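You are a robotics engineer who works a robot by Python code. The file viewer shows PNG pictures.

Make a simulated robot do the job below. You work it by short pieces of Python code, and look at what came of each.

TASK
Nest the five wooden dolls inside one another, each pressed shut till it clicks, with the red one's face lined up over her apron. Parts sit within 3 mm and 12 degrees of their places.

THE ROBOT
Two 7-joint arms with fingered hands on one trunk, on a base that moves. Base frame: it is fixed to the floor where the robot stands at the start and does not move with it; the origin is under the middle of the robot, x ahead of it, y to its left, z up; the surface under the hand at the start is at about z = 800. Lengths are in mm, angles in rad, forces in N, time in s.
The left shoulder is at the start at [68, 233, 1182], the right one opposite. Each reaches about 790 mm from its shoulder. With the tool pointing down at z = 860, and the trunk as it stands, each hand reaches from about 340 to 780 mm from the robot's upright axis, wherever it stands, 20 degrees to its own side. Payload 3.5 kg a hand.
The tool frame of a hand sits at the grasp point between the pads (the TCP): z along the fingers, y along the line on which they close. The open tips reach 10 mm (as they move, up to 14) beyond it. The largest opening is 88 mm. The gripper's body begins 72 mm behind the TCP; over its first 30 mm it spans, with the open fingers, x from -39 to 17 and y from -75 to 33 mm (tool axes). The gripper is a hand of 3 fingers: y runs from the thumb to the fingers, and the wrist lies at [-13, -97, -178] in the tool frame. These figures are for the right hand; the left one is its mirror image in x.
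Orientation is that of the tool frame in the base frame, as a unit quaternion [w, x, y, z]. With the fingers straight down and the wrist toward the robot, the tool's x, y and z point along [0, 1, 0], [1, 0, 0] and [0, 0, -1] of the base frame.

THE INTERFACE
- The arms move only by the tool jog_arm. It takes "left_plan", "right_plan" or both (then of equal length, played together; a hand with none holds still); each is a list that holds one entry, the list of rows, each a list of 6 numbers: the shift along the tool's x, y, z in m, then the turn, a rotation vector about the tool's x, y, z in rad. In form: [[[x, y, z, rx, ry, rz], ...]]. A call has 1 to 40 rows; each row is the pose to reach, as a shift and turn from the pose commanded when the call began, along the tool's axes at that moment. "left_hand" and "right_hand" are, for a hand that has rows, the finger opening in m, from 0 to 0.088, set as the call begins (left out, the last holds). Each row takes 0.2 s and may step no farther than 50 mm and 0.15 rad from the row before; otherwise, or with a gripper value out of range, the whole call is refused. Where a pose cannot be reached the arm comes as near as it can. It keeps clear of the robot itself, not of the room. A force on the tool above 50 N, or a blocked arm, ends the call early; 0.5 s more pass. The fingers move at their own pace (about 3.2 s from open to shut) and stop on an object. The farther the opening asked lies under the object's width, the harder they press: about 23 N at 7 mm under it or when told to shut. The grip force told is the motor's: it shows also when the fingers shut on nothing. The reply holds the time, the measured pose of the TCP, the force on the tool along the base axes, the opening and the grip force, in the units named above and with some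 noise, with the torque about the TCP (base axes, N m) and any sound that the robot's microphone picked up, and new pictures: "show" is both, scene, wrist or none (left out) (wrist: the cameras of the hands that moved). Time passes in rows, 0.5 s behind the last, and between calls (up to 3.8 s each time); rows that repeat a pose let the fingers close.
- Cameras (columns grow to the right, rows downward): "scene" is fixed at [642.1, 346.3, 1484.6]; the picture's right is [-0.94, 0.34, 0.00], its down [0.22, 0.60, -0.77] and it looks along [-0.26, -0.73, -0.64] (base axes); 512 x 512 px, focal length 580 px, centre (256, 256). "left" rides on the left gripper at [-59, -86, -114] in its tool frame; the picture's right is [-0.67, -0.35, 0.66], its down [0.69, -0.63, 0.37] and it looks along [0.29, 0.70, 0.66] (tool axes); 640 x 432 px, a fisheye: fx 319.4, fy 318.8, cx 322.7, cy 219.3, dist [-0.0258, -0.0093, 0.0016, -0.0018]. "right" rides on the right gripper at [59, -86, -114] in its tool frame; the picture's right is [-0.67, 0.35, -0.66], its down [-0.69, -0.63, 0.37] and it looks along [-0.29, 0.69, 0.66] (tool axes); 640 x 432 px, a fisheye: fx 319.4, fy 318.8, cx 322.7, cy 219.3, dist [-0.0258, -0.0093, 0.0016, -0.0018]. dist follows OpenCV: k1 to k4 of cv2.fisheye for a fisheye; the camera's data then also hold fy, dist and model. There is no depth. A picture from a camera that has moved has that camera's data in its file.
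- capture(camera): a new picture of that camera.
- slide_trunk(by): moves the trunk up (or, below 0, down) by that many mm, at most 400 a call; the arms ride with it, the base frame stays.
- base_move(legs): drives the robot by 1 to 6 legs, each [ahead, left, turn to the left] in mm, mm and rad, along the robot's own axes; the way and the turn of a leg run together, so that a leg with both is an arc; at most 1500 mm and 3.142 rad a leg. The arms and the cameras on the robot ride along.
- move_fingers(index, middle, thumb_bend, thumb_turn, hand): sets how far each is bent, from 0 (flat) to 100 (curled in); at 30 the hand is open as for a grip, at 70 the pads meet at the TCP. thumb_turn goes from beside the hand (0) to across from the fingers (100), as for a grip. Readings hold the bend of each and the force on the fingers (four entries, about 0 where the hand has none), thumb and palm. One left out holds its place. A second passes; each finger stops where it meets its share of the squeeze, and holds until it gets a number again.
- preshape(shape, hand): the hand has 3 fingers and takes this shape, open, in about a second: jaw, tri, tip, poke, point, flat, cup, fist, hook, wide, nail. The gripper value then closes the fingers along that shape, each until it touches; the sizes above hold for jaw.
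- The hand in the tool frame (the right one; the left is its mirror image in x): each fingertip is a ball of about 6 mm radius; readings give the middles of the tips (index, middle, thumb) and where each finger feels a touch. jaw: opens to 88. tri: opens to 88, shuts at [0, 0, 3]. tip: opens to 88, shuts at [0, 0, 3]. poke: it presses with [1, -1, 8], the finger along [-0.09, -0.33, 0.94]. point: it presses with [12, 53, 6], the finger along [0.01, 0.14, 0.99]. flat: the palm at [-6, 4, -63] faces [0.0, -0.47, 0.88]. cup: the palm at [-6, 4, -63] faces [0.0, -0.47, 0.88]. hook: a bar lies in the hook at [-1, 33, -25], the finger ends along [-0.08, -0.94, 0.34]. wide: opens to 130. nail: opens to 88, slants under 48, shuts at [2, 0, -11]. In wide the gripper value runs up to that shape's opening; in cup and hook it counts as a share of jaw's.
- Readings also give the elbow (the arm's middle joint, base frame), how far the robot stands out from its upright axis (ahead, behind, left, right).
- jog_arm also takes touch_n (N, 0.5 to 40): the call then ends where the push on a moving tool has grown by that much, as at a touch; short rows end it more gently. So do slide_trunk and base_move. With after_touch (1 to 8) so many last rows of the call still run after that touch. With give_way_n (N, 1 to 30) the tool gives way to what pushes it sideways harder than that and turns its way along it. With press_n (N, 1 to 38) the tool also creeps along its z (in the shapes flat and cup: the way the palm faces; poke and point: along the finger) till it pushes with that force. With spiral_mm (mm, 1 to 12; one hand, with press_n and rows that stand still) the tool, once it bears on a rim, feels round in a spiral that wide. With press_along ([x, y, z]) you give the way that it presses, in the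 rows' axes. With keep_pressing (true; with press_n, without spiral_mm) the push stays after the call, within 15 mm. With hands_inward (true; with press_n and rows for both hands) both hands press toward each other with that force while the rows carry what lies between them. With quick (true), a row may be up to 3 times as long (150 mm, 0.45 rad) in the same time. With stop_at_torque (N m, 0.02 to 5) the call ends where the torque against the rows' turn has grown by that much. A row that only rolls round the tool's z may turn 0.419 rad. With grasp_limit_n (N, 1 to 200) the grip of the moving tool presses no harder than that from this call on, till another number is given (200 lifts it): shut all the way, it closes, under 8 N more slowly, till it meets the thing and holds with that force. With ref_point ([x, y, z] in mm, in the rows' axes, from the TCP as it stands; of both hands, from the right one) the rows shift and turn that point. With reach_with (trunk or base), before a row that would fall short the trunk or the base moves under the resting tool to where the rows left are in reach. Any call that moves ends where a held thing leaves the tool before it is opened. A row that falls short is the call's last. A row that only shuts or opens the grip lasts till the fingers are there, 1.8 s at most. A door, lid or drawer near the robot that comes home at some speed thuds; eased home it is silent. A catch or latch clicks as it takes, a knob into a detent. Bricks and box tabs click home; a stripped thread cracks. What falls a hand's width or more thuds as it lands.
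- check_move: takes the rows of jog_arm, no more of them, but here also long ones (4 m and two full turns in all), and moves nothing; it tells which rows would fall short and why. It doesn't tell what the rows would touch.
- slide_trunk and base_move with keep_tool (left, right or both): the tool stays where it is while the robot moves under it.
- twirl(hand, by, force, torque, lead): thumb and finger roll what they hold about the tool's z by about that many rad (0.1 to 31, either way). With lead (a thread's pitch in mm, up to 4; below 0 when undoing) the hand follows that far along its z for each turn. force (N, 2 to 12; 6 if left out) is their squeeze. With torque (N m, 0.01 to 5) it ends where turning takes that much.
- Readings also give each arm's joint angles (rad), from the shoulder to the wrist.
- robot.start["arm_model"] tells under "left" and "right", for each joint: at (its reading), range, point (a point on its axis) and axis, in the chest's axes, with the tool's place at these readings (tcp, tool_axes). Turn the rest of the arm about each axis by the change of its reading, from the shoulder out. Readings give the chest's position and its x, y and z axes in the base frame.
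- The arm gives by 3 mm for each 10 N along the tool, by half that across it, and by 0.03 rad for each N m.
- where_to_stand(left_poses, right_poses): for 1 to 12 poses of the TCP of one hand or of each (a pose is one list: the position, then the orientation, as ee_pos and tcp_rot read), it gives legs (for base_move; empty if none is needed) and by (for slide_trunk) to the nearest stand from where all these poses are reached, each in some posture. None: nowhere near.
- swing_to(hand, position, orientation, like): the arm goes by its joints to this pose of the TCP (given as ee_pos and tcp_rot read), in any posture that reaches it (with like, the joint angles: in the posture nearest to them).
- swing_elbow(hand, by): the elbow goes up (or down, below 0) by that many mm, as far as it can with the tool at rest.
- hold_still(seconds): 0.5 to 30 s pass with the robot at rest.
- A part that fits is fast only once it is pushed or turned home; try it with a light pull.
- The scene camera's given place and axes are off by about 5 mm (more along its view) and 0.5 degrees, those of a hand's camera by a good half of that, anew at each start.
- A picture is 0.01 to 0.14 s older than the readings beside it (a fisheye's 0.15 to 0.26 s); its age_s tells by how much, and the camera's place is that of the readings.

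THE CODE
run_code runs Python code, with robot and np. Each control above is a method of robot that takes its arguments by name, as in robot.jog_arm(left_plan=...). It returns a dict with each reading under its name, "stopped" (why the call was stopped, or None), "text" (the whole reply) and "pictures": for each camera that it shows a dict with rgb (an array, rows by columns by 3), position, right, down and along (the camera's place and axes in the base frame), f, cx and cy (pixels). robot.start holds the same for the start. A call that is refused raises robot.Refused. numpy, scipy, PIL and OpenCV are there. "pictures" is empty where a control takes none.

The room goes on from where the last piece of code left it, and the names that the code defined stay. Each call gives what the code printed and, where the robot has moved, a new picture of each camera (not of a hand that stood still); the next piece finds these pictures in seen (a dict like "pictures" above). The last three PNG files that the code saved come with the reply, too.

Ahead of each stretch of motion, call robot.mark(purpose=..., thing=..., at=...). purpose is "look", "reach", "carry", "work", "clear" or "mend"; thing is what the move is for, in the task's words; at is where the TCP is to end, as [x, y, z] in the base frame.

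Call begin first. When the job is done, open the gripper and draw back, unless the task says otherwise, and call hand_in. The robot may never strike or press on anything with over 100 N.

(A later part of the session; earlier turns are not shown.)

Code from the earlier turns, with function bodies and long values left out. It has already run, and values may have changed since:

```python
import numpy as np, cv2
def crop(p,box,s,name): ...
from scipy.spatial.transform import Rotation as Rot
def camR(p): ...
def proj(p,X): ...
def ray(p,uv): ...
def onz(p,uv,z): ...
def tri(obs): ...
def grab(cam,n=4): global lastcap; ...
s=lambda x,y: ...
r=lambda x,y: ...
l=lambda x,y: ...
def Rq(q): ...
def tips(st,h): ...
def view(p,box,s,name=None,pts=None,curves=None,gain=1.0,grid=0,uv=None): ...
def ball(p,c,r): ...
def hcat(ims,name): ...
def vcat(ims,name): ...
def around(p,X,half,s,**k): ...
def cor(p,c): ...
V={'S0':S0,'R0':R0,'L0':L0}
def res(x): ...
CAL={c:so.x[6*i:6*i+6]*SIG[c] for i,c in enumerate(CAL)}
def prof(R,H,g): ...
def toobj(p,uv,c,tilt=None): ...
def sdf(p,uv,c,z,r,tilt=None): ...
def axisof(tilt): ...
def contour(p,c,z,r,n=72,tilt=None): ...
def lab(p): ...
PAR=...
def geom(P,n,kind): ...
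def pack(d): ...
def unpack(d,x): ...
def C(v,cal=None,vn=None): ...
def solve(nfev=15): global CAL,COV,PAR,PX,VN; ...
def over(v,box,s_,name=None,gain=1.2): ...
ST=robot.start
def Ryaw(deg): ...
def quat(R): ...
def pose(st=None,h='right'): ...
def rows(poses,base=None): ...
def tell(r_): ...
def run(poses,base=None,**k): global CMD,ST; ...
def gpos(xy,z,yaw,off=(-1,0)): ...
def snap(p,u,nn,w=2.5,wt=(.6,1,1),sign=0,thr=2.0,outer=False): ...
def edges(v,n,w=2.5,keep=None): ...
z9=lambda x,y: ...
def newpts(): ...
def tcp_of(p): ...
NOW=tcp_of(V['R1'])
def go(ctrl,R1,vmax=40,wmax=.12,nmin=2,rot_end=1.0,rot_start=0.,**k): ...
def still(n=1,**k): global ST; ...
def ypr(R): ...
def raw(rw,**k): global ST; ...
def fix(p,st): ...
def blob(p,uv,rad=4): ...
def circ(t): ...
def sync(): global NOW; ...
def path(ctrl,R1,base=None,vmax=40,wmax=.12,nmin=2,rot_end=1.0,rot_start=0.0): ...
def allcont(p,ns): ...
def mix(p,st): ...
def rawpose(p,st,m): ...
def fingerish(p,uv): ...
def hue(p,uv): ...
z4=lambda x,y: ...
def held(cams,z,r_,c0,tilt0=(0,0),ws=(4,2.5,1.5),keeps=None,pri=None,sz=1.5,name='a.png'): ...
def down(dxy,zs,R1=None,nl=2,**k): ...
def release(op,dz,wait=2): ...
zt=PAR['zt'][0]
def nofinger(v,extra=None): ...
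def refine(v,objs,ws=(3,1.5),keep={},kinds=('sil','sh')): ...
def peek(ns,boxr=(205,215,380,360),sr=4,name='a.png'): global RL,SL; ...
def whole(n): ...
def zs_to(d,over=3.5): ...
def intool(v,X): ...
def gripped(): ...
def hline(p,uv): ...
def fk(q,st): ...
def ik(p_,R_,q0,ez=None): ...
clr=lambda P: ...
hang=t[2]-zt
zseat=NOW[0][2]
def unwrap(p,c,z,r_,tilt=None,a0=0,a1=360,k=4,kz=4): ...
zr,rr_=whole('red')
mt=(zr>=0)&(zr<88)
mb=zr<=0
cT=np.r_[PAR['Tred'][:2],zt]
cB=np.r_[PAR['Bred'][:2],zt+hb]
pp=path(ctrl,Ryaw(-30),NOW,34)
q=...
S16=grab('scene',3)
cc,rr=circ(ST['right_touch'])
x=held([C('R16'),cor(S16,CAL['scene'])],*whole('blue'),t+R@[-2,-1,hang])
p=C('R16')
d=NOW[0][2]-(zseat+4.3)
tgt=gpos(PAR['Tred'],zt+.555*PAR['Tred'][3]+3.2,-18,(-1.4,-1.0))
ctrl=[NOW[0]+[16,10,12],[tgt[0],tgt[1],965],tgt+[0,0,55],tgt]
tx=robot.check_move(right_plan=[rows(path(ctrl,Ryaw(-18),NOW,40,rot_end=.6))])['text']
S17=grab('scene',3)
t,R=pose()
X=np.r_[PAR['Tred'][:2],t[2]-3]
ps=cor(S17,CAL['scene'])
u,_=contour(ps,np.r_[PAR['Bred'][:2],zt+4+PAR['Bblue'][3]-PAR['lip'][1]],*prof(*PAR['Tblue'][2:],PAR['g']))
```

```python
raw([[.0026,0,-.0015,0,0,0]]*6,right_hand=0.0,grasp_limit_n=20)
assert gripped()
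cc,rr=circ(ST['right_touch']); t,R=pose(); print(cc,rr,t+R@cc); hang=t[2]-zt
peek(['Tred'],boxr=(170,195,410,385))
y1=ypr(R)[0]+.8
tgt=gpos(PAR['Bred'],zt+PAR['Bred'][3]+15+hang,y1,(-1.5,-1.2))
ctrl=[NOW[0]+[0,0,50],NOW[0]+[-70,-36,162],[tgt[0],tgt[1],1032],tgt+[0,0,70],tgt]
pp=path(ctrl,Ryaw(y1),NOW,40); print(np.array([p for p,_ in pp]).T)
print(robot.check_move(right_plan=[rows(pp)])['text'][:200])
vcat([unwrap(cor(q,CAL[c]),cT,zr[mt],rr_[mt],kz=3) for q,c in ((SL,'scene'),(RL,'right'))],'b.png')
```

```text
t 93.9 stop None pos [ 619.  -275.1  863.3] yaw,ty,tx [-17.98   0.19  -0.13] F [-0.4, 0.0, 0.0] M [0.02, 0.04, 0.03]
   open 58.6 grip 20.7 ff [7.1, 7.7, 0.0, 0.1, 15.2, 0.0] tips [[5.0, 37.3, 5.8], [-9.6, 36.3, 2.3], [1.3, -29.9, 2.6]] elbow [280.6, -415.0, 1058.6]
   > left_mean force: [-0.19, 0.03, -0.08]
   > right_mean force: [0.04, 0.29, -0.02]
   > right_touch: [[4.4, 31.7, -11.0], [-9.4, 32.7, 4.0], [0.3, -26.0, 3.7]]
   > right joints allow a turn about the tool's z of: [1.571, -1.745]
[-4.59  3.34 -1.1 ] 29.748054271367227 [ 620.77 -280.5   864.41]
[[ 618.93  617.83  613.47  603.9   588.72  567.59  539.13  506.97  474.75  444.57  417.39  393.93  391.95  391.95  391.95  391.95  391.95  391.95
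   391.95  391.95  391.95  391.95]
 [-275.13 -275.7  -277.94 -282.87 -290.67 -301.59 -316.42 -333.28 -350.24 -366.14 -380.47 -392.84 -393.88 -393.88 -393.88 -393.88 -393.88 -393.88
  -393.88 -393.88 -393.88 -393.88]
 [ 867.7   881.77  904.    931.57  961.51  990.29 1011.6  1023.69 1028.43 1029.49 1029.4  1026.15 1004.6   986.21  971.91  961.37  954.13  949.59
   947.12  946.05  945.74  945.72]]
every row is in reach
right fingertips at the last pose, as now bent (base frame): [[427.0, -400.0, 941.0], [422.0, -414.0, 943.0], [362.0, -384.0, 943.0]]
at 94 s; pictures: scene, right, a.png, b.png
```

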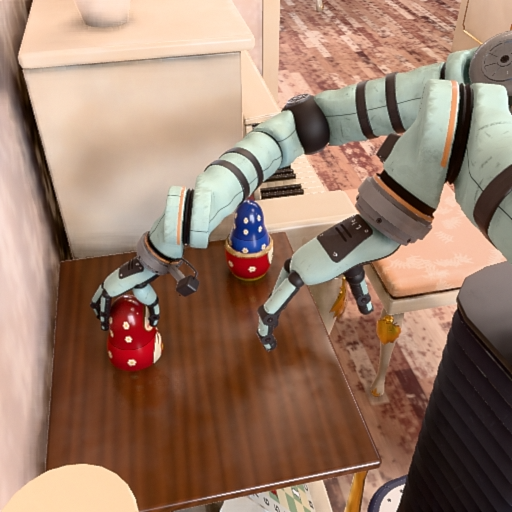

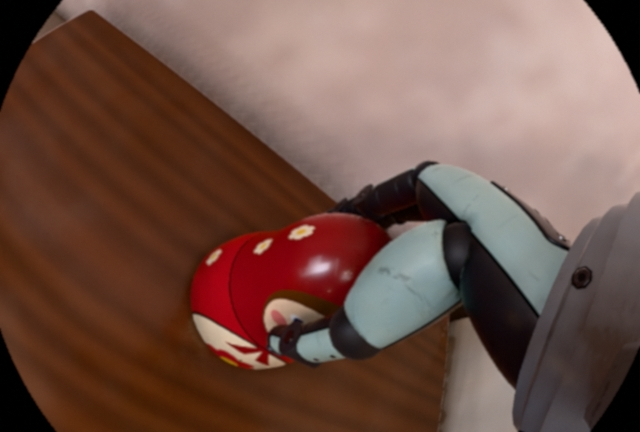

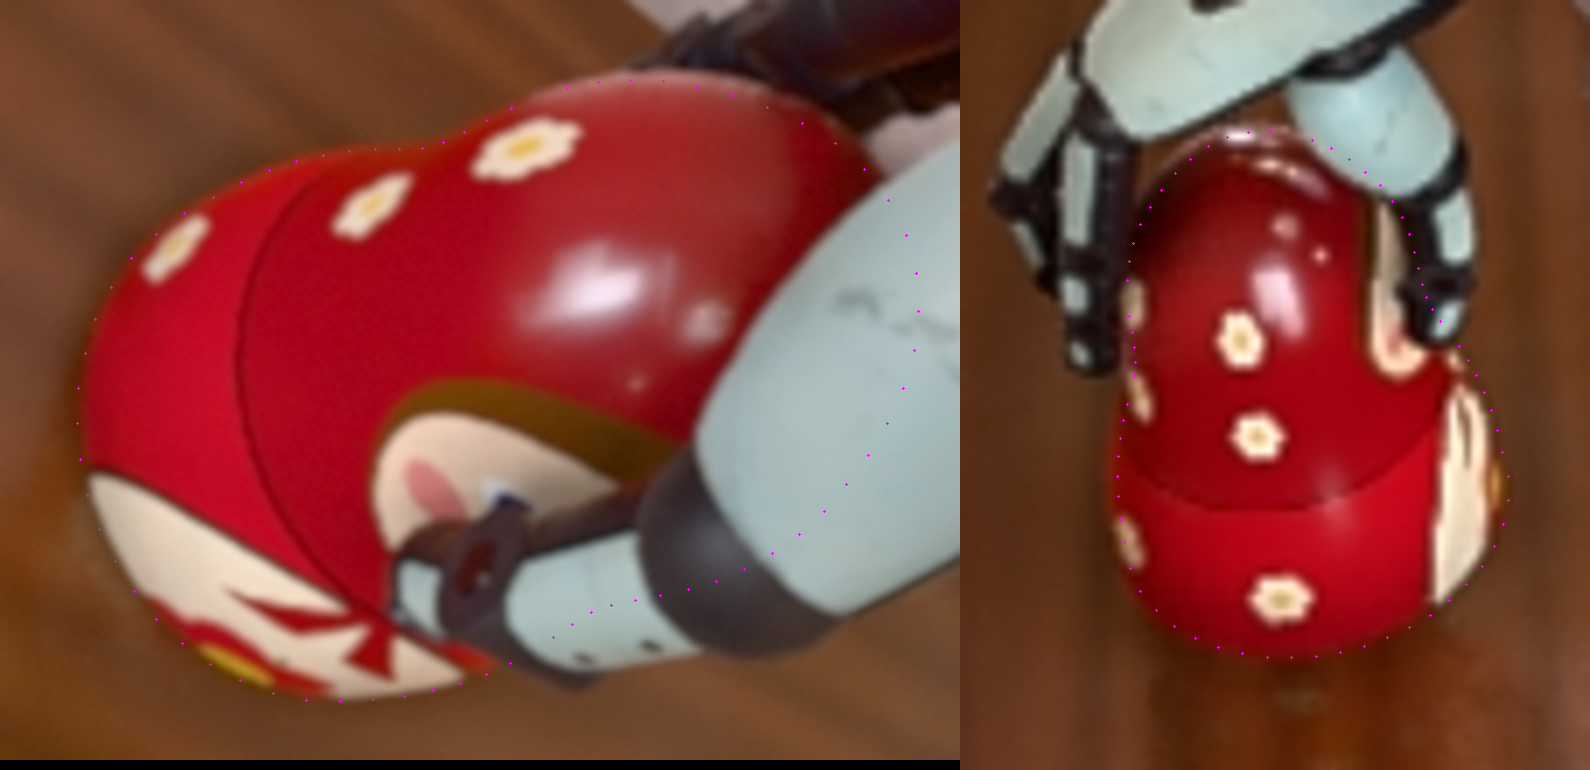

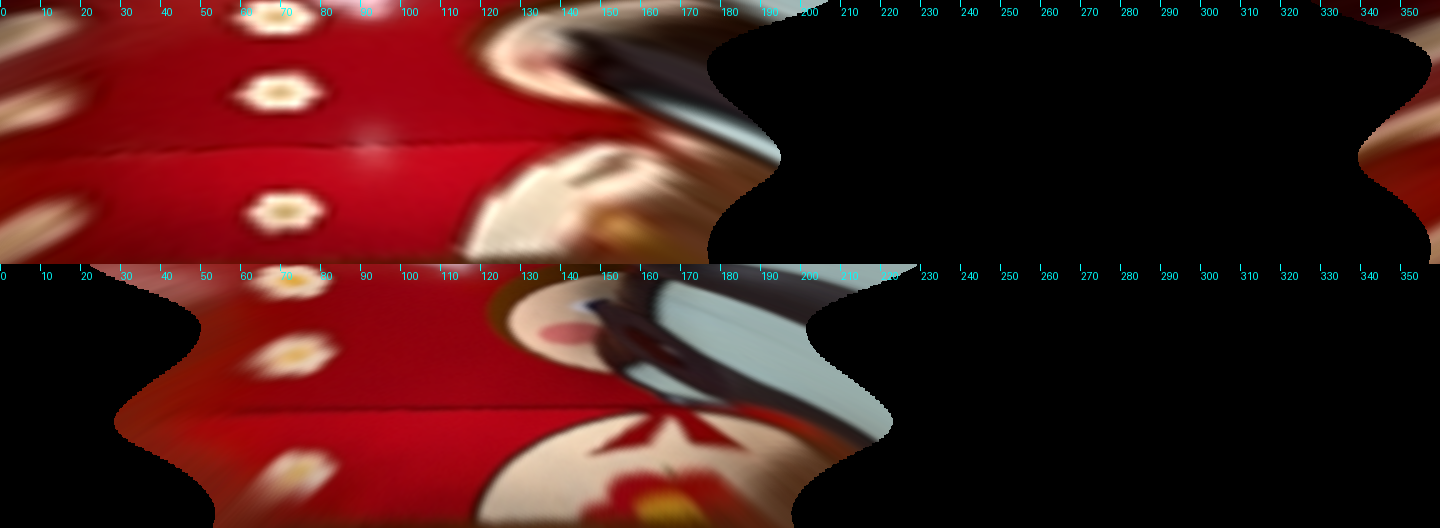

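```python
t,R=pose()
x=held([cor(RL,CAL['right']),cor(SL,CAL['scene'])],*prof(*PAR['Tred'][2:],PAR['g']),cT+[2,-1,0],sz=.5)
off=R.T@(x[:3]-t); print(off)
y1=ypr(R)[0]+2
tgt=gpos(PAR['Bred'],zt+PAR['Bred'][3]+22+hang,y1,off[:2])
ctrl=[NOW[0]+[0,0,50],NOW[0]+[-70,-36,162],[tgt[0],tgt[1],1032],tgt+[0,0,64],tgt]
robot.mark(purpose='carry',thing='red top onto the red bottom, face over the apron',at=tgt.tolist())
go(ctrl,y1,vmax=38,rot_end=.7)
V['R18']=mix(grab('right',3),ST); S18=grab('scene',4)
E=refine('R18',['Bred'],keep={'Bred':lambda e:e[:,0]<195})
t,R=pose()
x=held([C('R18'),cor(S18,CAL['scene'])],*prof(*PAR['Tred'][2:],PAR['g']),t+R@off)
print(PAR['Bred'][:2]-x[:2],t+R@off)
p=C('R18'); ps=cor(S18,CAL['scene'])
hcat([view(p,(145,225,320,390),5,uv=allcont(p,['Bred']),gain=1.3),view(ps,(212,170,287,285),7,uv=allcont(ps,['Bred']))],'b.png')
vcat(sum([[unwrap(q,x[:3],zr[mt],rr_[mt],x[3:],0,240,6,3),unwrap(q,cB,zr[mb],rr_[mb],None,0,240,6,3)] for q in (ps,p)],[]),'c.png')
```

```text
base [ 617.78 -277.08  801.23] tilt deg [0.46 0.57] sd [0.18 0.2  0.36 0.42 0.41] [72, 81]
[-2.06 -0.41 62.08]
rows 23 to [ 391.32 -393.09  952.72]
t 98.6 stop None pos [ 389.4 -392.6  951.9] yaw,ty,tx [-16.1    0.18   0.44] F [0.2, -0.3, -0.2] M [0.02, 0.01, 0.01]
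   open 53.7 grip 20.3 ff [6.5, 11.5, 0.1, 0.0, 17.5, 0.0] tips [[4.8, 35.8, 4.4], [-8.6, 35.6, 3.7], [0.1, -29.9, 2.3]] elbow [83.6, -522.6, 1270.5]
   > right_touch: [[3.8, 33.3, 4.8], [-8.6, 33.1, 3.3], [-1.1, -26.3, 2.4]]
   > right joints allow a turn about the tool's z of: [0.873, -0.349]
view shift [ 1.02  0.11  0.48 -0.01 -0.64  0.18] [ 0.19 -0.57  0.17] {('Bred', 'sh'): (18, np.float64(0.15))}
base [ 390.23 -392.78  890.04] tilt deg [3.7  0.61] sd [0.24 0.29 0.31 0.42 0.38] [67, 89]
[ 0.13 -2.18] [ 388.24 -393.99  889.82]
at 99 s; pictures: scene, right, a.png, b.png, c.png
```

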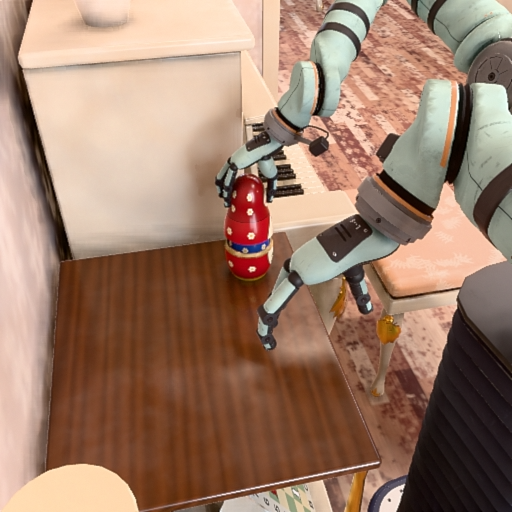

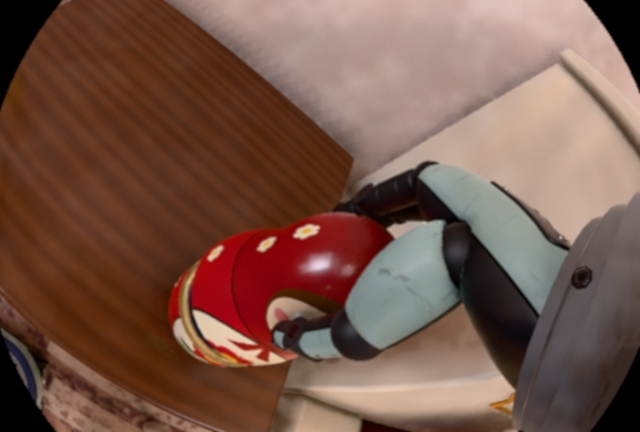

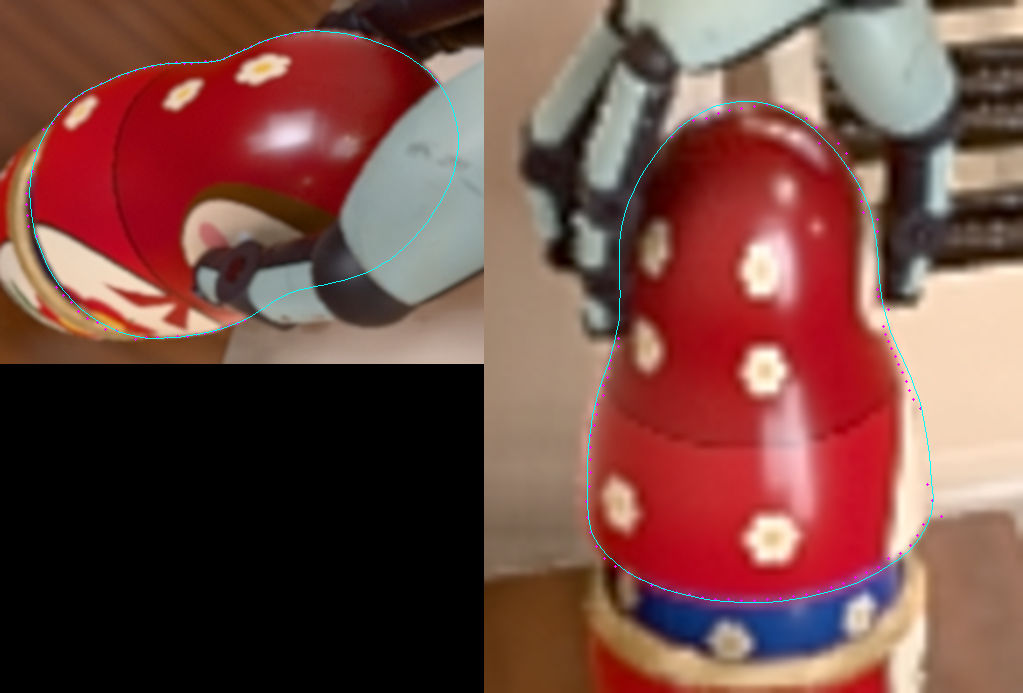

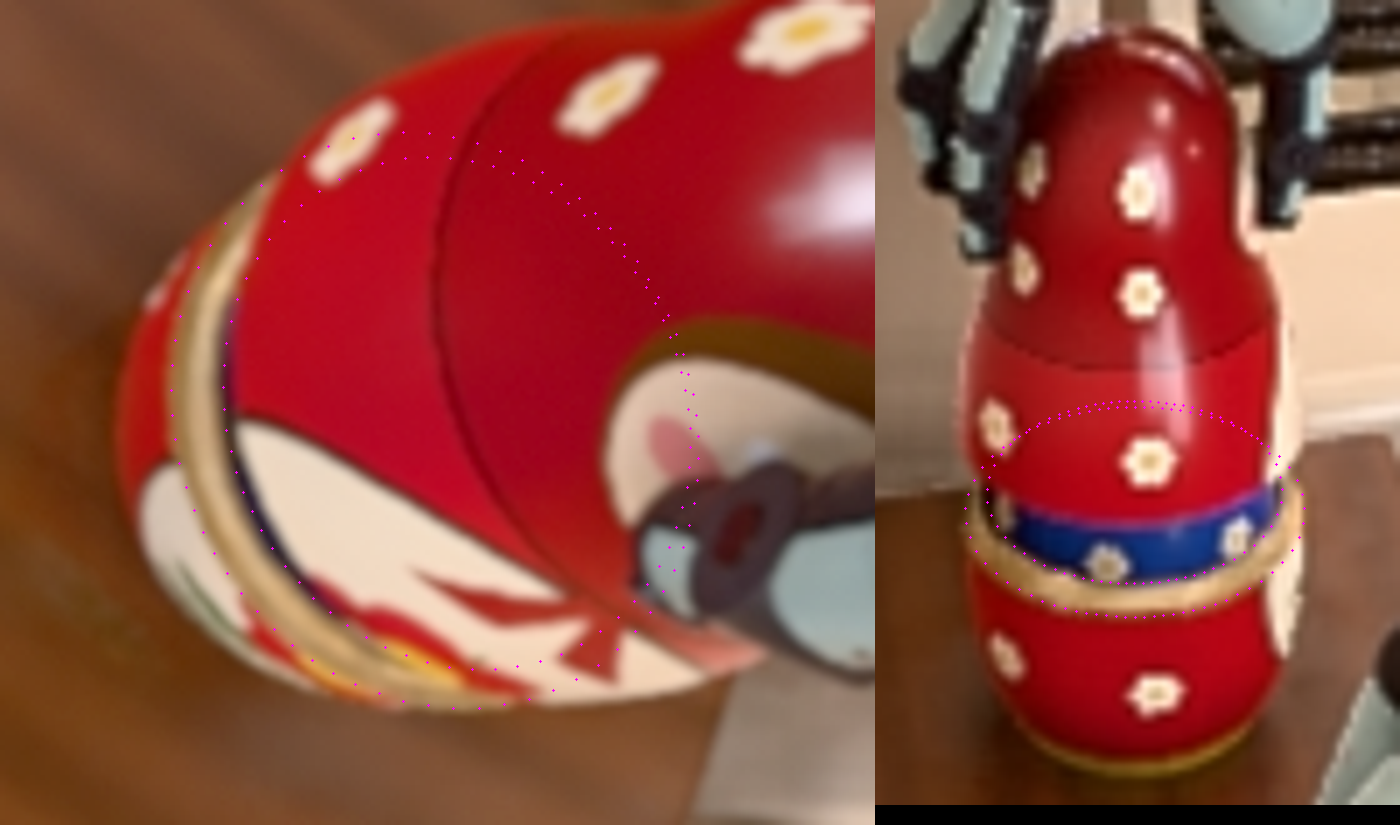

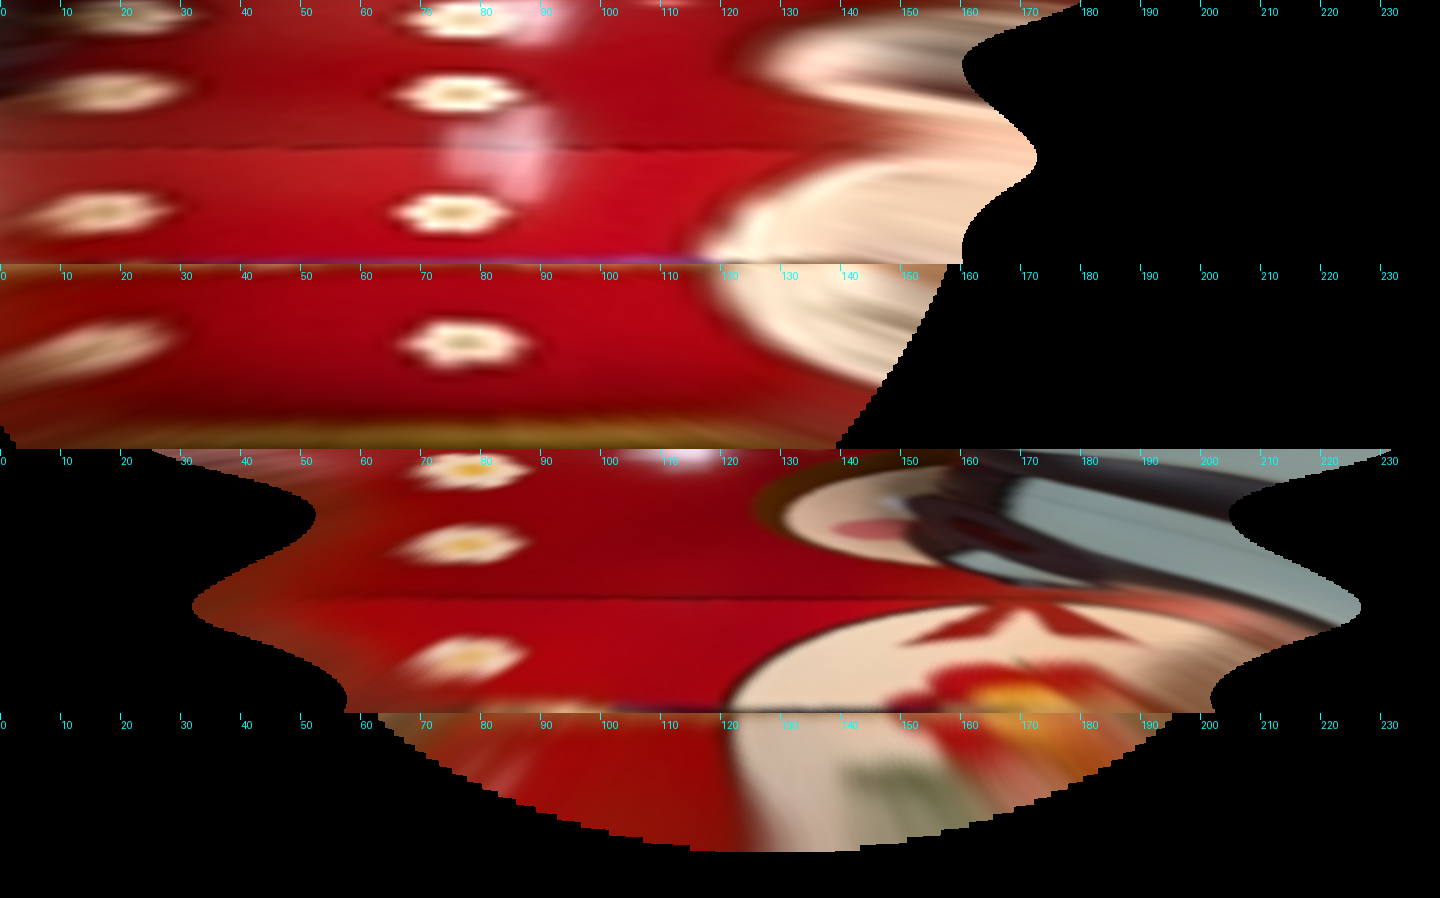

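```python
t,R=pose(); dR=Rot.from_rotvec(np.radians([-3.3,-.5,.4])).as_matrix()
rim=x[:3]; rim2=np.r_[PAR['Bred'][:2]+[-.4,.2],rim[2]-12]
tgt=rim2+dR@(t-rim)
robot.mark(purpose='carry',thing='red top onto the red bottom, face over the apron',at=tgt.tolist())
go([tgt],dR@R,nmin=6)
V['R19']=mix(grab('right',3),ST); S19=grab('scene',4)
E=refine('R19',['Bred'],keep={'Bred':lambda e:e[:,0]<200})
off=R.T@(rim-t); t,R=pose()
x=held([C('R19'),cor(S19,CAL['scene'])],*prof(*PAR['Tred'][2:],PAR['g']),t+R@off,ws=(2.5,2,1.5))
print(PAR['Bred'][:2]-x[:2],t+R@off)
p=C('R19'); ps=cor(S19,CAL['scene'])
hcat([view(p,(145,225,320,390),5,uv=allcont(p,['Bred']),gain=1.3),view(ps,(212,170,287,285),7,uv=allcont(ps,['Bred']))],'b.png')
vcat(sum([[unwrap(q,x[:3],zr[mt],rr_[mt],x[3:],0,240,6,3),unwrap(q,cB,zr[mb],rr_[mb],None,0,240,6,3)] for q in (ps,p)],[]),'c.png')
```

```text
rows 6 to [ 388.58 -391.03  939.78]
t 99.9 stop None pos [ 389.3 -391.2  940.8] yaw,ty,tx [-15.47  -0.48  -3.09] F [1.0, 0.5, -0.5] M [-0.01, 0.01, 0.0]
   open 53.7 grip 20.1 ff [6.5, 11.4, 0.0, 0.0, 17.6, 0.1] tips [[4.8, 35.8, 4.4], [-8.6, 35.6, 3.7], [0.1, -29.9, 2.3]] elbow [86.0, -528.2, 1250.9]
   > right_touch: [[3.7, 32.8, 5.6], [-9.9, 31.8, 4.2], [-0.9, -25.4, 2.7]]
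   > right joints allow a turn about the tool's z of: [0.873, -0.524]
view shift [ 0.44  0.6   0.04  0.31 -0.24  0.14] [-0.21 -0.35  0.04] {('Bred', 'sh'): (20, np.float64(0.23))}
base [ 391.2  -395.87  878.63] tilt deg [0.02 0.23] sd [0.18 0.22 0.34 0.42 0.38] [74, 91]
[-0.84  0.9 ] [ 390.86 -395.17  879.08]
at 100 s; pictures: scene, right, a.png, b.png, c.png
```

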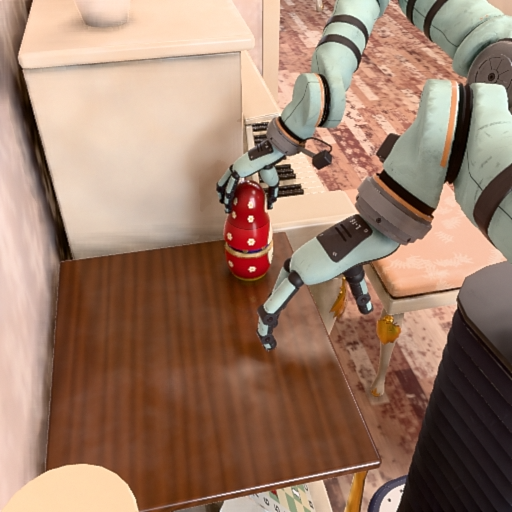

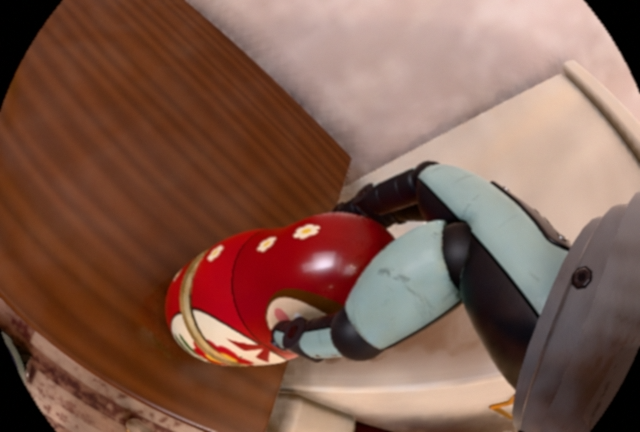

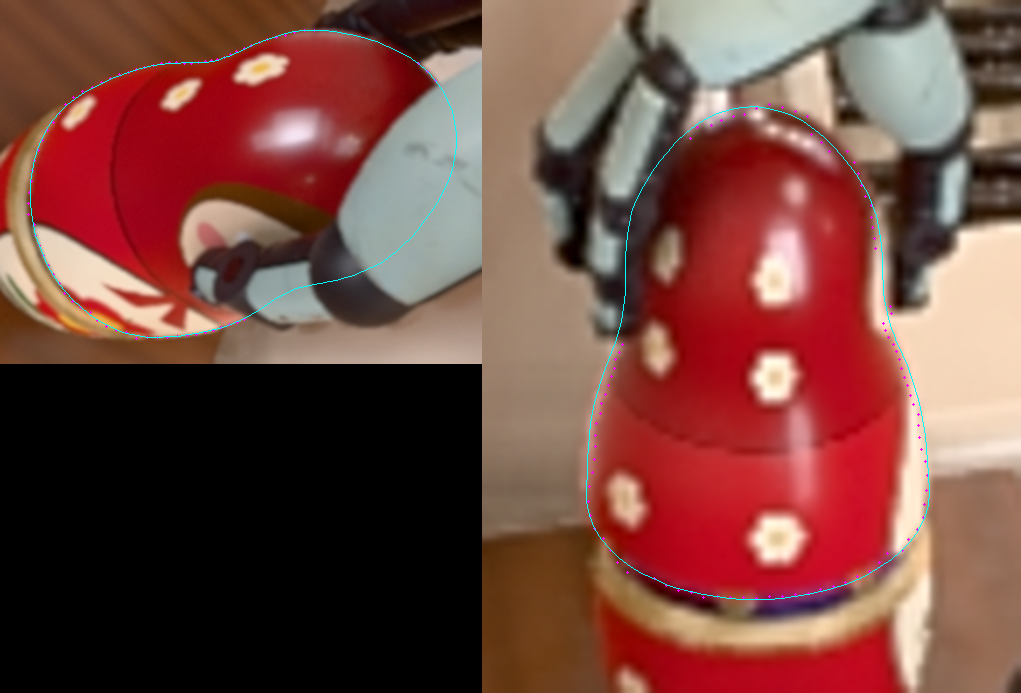

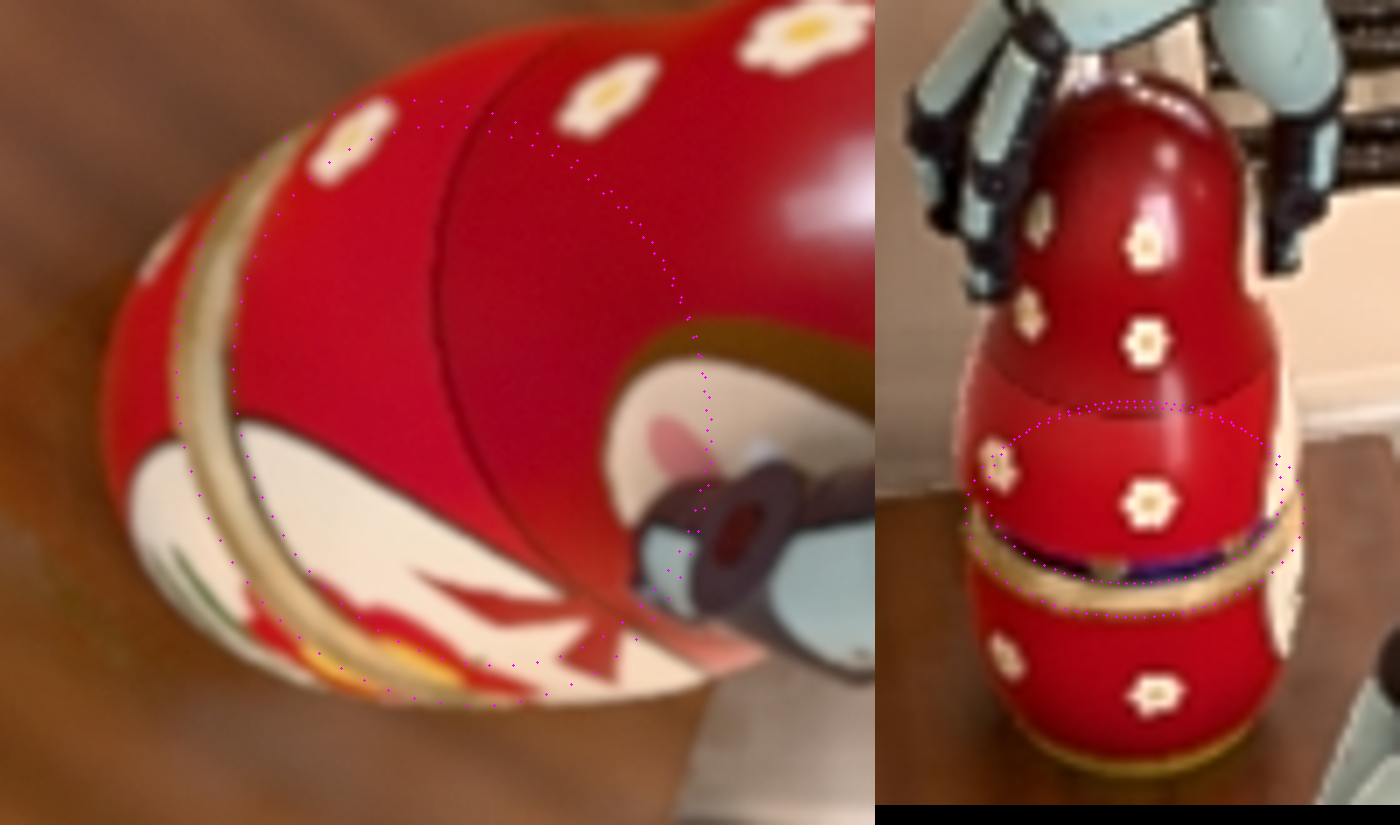

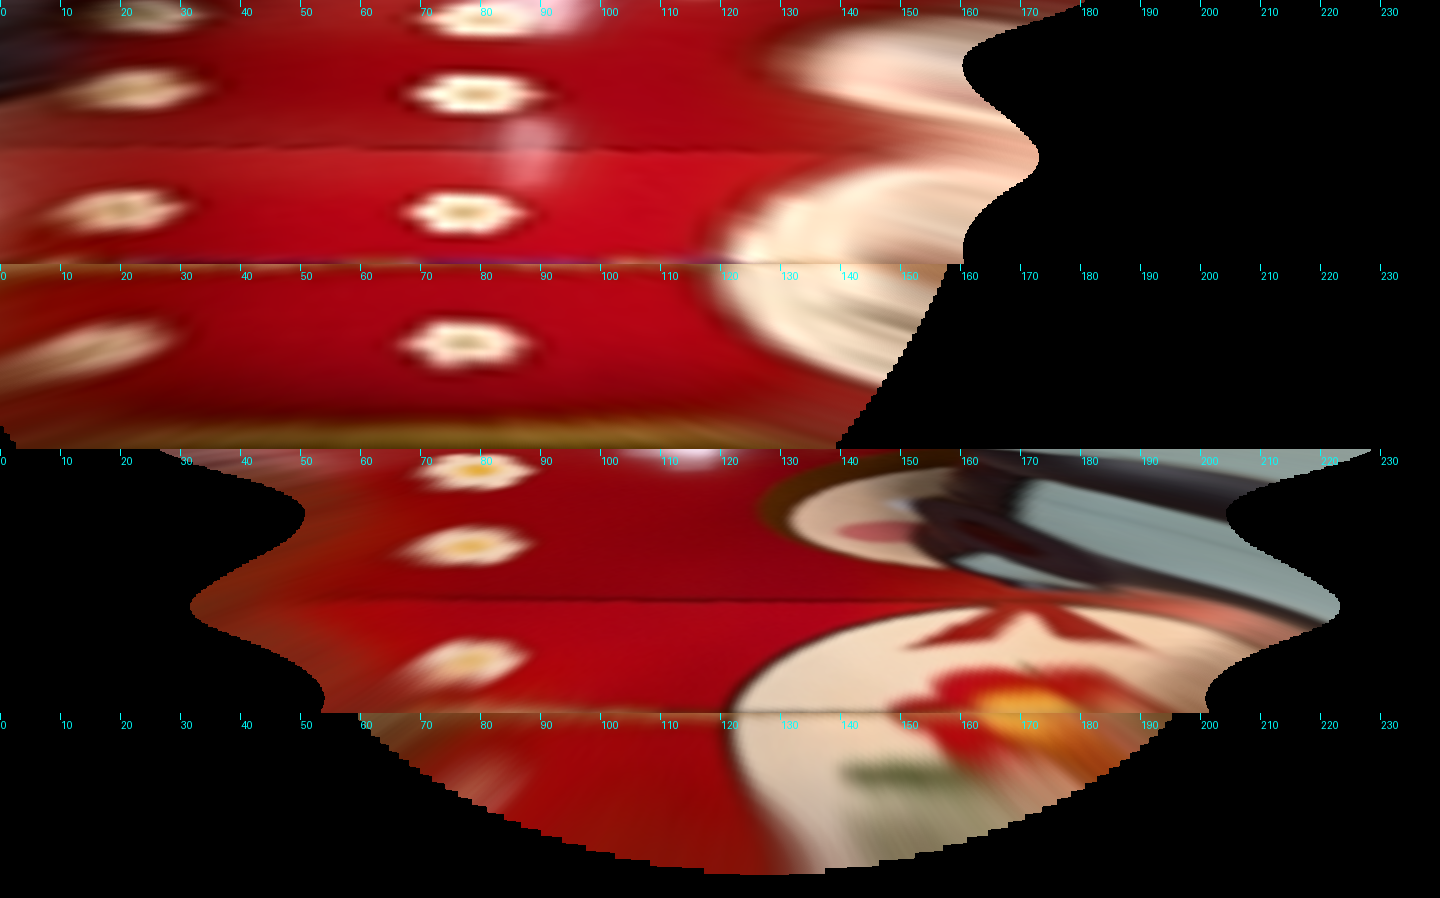

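```python
robot.mark(purpose='work',thing='red top: press shut till it clicks',at=(NOW[0]+[-.5,.6,-16]).tolist())
down([-.5,.6],[2,5,8,10,11.5,13,14.5,16,17.3,18.6,19.9,21.2,22.5],touch_n=6)
peek([],boxr=(160,195,410,385))
```

```text
t 102.9 stop stopped in row 12 (right hand): the force on the tool changed by as much as was asked; the commanded pose now lies on the row's line, as far along as the tool got pos [ 388.9 -390.9  924.6] yaw,ty,tx [-15.69  -0.15  -3.05] F [-1.2, 0.7, 0.5] M [0.04, 0.09, -0.02]
   open 54.8 grip 20.1 ff [7.3, 10.9, 0.0, 0.0, 17.7, 0.0] tips [[4.1, 36.4, 5.9], [-8.6, 35.6, 3.7], [0.1, -29.9, 2.3]] elbow [94.2, -529.4, 1233.1]
   > right_touch: [[2.6, 32.5, 6.3], [-8.2, 32.7, 4.5], [-0.9, -26.3, 3.3]]
   > right joints allow a turn about the tool's z of: [0.873, -0.524]
   > heard: snap
   > stopped in row 12 (right hand): the force on the tool changed by as much as was asked; the commanded pose now lies on the row's line, as far along as the tool got
at 103 s; pictures: scene, right, a.png
```

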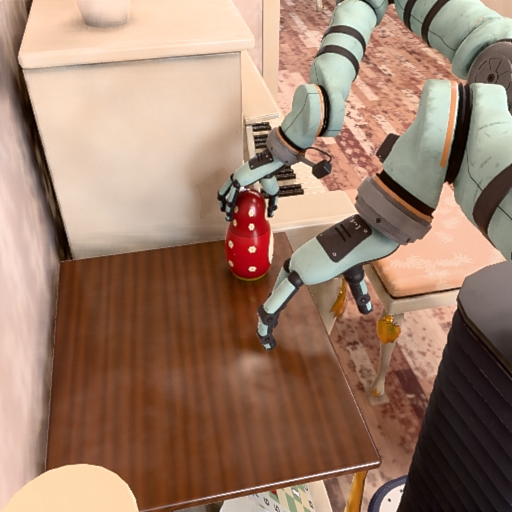

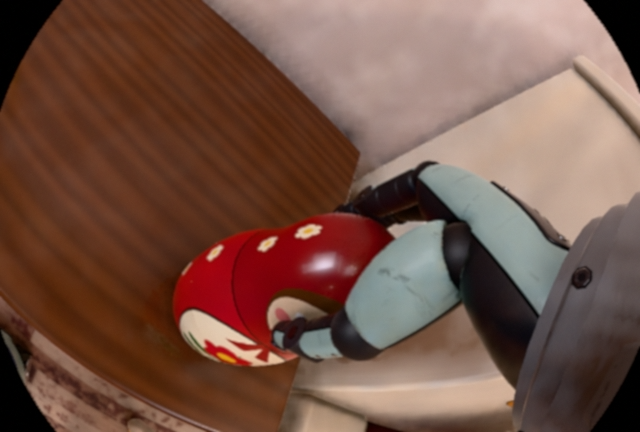

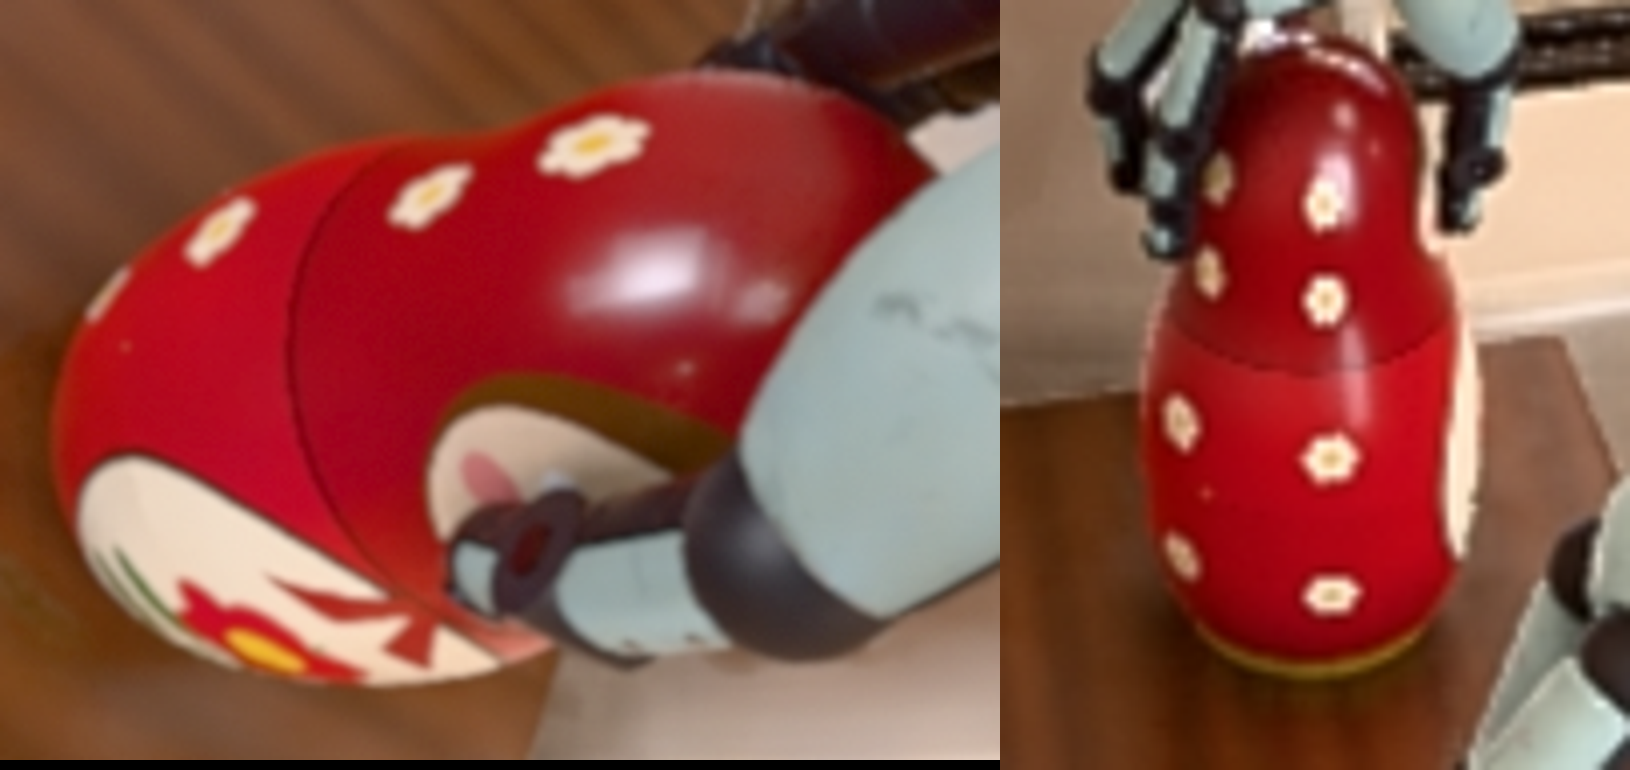

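```python
zseat=NOW[0][2]; Sb=SL
robot.mark(purpose='work',thing='red doll: light pull to check the fit',at=(NOW[0]+[0,0,7]).tolist())
down([0,0],[-2,-5,-6.7,-7])
peek([],boxr=(160,195,410,385))
hcat([view(q,(212,175,287,290),7,grid=10) for q in (Sb,SL)],'b.png')
```

```text
t 103.9 stop None pos [ 387.5 -390.6  929.7] yaw,ty,tx [-15.63  -0.38  -3.16] F [-0.4, -0.1, -2.5] M [-0.01, 0.04, 0.01]
   open 54.8 grip 19.9 ff [7.1, 10.8, 0.0, 0.1, 17.1, 0.1] tips [[4.1, 36.4, 5.9], [-9.0, 34.8, 4.1], [0.1, -29.9, 2.3]] elbow [90.9, -528.9, 1242.5]
   > right_touch: [[3.4, 32.8, 6.5], [-9.0, 32.0, 3.8], [-0.9, -26.1, 2.9]]
   > right joints allow a turn about the tool's z of: [0.873, -0.524]
at 104 s; pictures: scene, right, a.png, b.png
```

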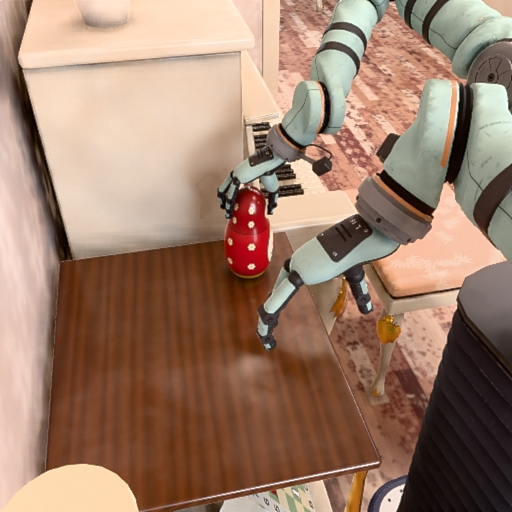

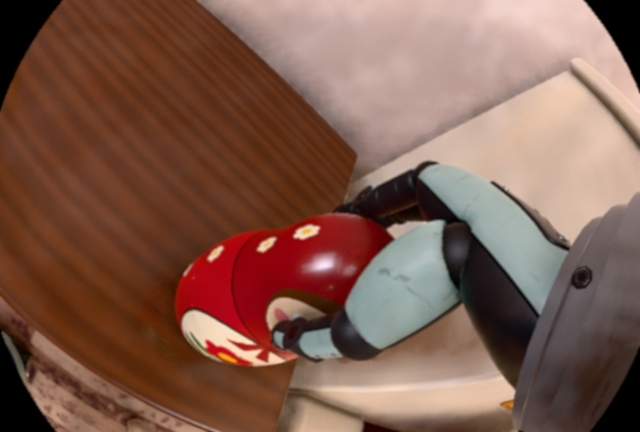

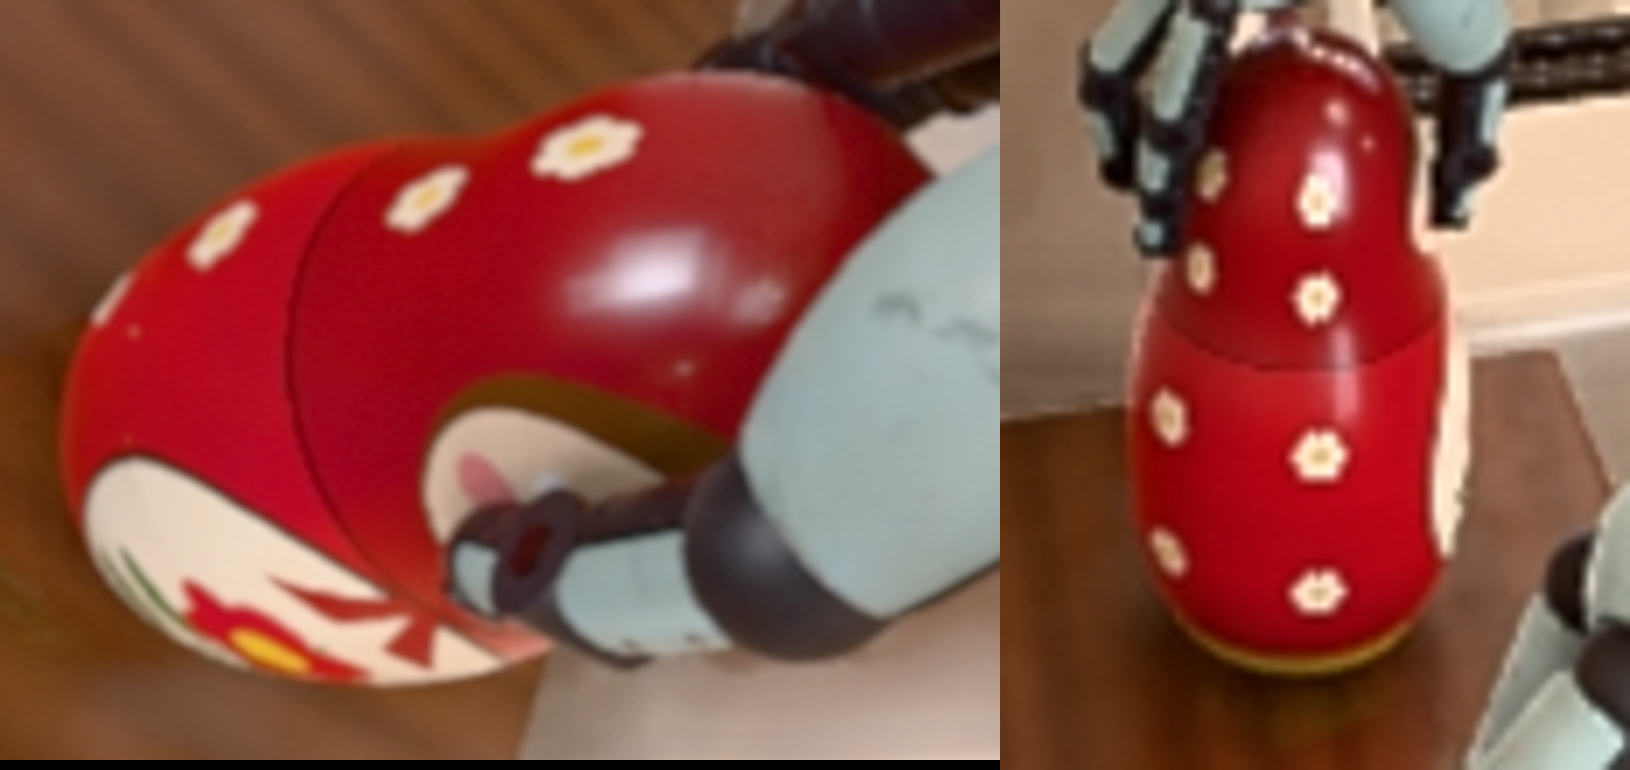

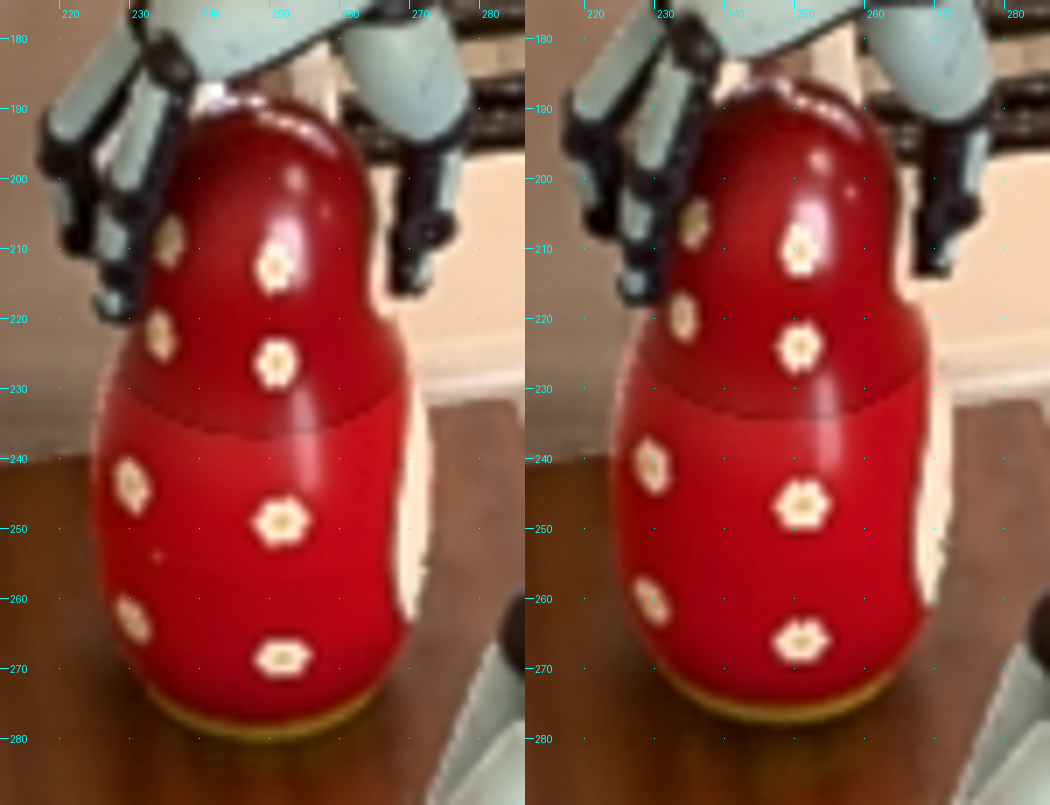

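```python
robot.mark(purpose='carry',thing='nested red doll back onto the table',at=(NOW[0]+[0,0,-5]).tolist())
r_=down([0,0],[1.5,3,4.2,5.4,6.4,7.4,8.4,9.4],touch_n=3.5)
assert r_['stopped'] and NOW[0][2]<zseat+2
p0,Ra=pose(); tgt=np.array([372,-386,1035.])
pp=[(p0,Ra)]*5+path([p0+[0,0,75],tgt],Ryaw(-14),NOW,28,rot_start=.5)
tx=robot.check_move(right_plan=[rows(pp)])['text']; assert tx.startswith('every'),tx
robot.mark(purpose='clear',thing='nested red doll',at=tgt.tolist())
run(pp,right_hand=.088); sync()
RF=mix(grab('right',3),ST); SF=grab('scene',4); p=cor(RF,CAL['right']); ps=cor(SF,CAL['scene'])
x=held([p,ps],zr,rr_,cB); print(cB)
m=zr<90
vcat([unwrap(q,x[:3],zr[m],rr_[m],x[3:],0,260,5,3) for q in (ps,p)],'b.png')
```

```text
t 105.9 stop stopped in row 7 (right hand): the force on the tool changed by as much as was asked; the commanded pose now lies on the row's line, as far along as the tool got pos [ 389.7 -391.1  925.3] yaw,ty,tx [-15.78  -0.22  -3.14] F [0.5, -0.7, 0.9] M [-0.03, -0.03, -0.03]
   open 54.8 grip 20.6 ff [7.3, 11.1, 0.0, 0.0, 17.0, 0.1] tips [[4.1, 36.4, 5.9], [-9.0, 36.0, 4.2], [0.1, -29.9, 2.3]] elbow [93.3, -530.9, 1234.7]
   > right_touch: [[3.2, 33.2, 6.5], [-9.4, 31.6, 3.1], [-1.4, -26.2, 2.7]]
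   > right joints allow a turn about the tool's z of: [0.873, -0.524]
   > stopped in row 7 (right hand): the force on the tool changed by as much as was asked; the commanded pose now lies on the row's line, as far along as the tool got
t 110.2 stop None pos [ 369.7 -384.  1034.9] yaw,ty,tx [-13.81  -0.3   -0.2 ] F [-0.8, -0.3, 0.6] M [0.01, 0.01, 0.02]
   open 82.1 grip 0.0 ff [0.1, 0.1, 0.0, 0.0, 0.0, 0.0] tips [[5.3, 45.8, 3.3], [-10.6, 50.4, 4.3], [0.0, -49.8, 0.8]] elbow [36.0, -480.9, 1344.2]
   > right joints allow a turn about the tool's z of: [0.524, -0.175]
base [ 390.92 -395.27  862.91] tilt deg [0.59 0.53] sd [0.2  0.22 0.44 0.24 0.25] [120, 102]
[ 390.36 -394.96  862.81]
at 110 s; pictures: scene, right, a.png, b.png
```

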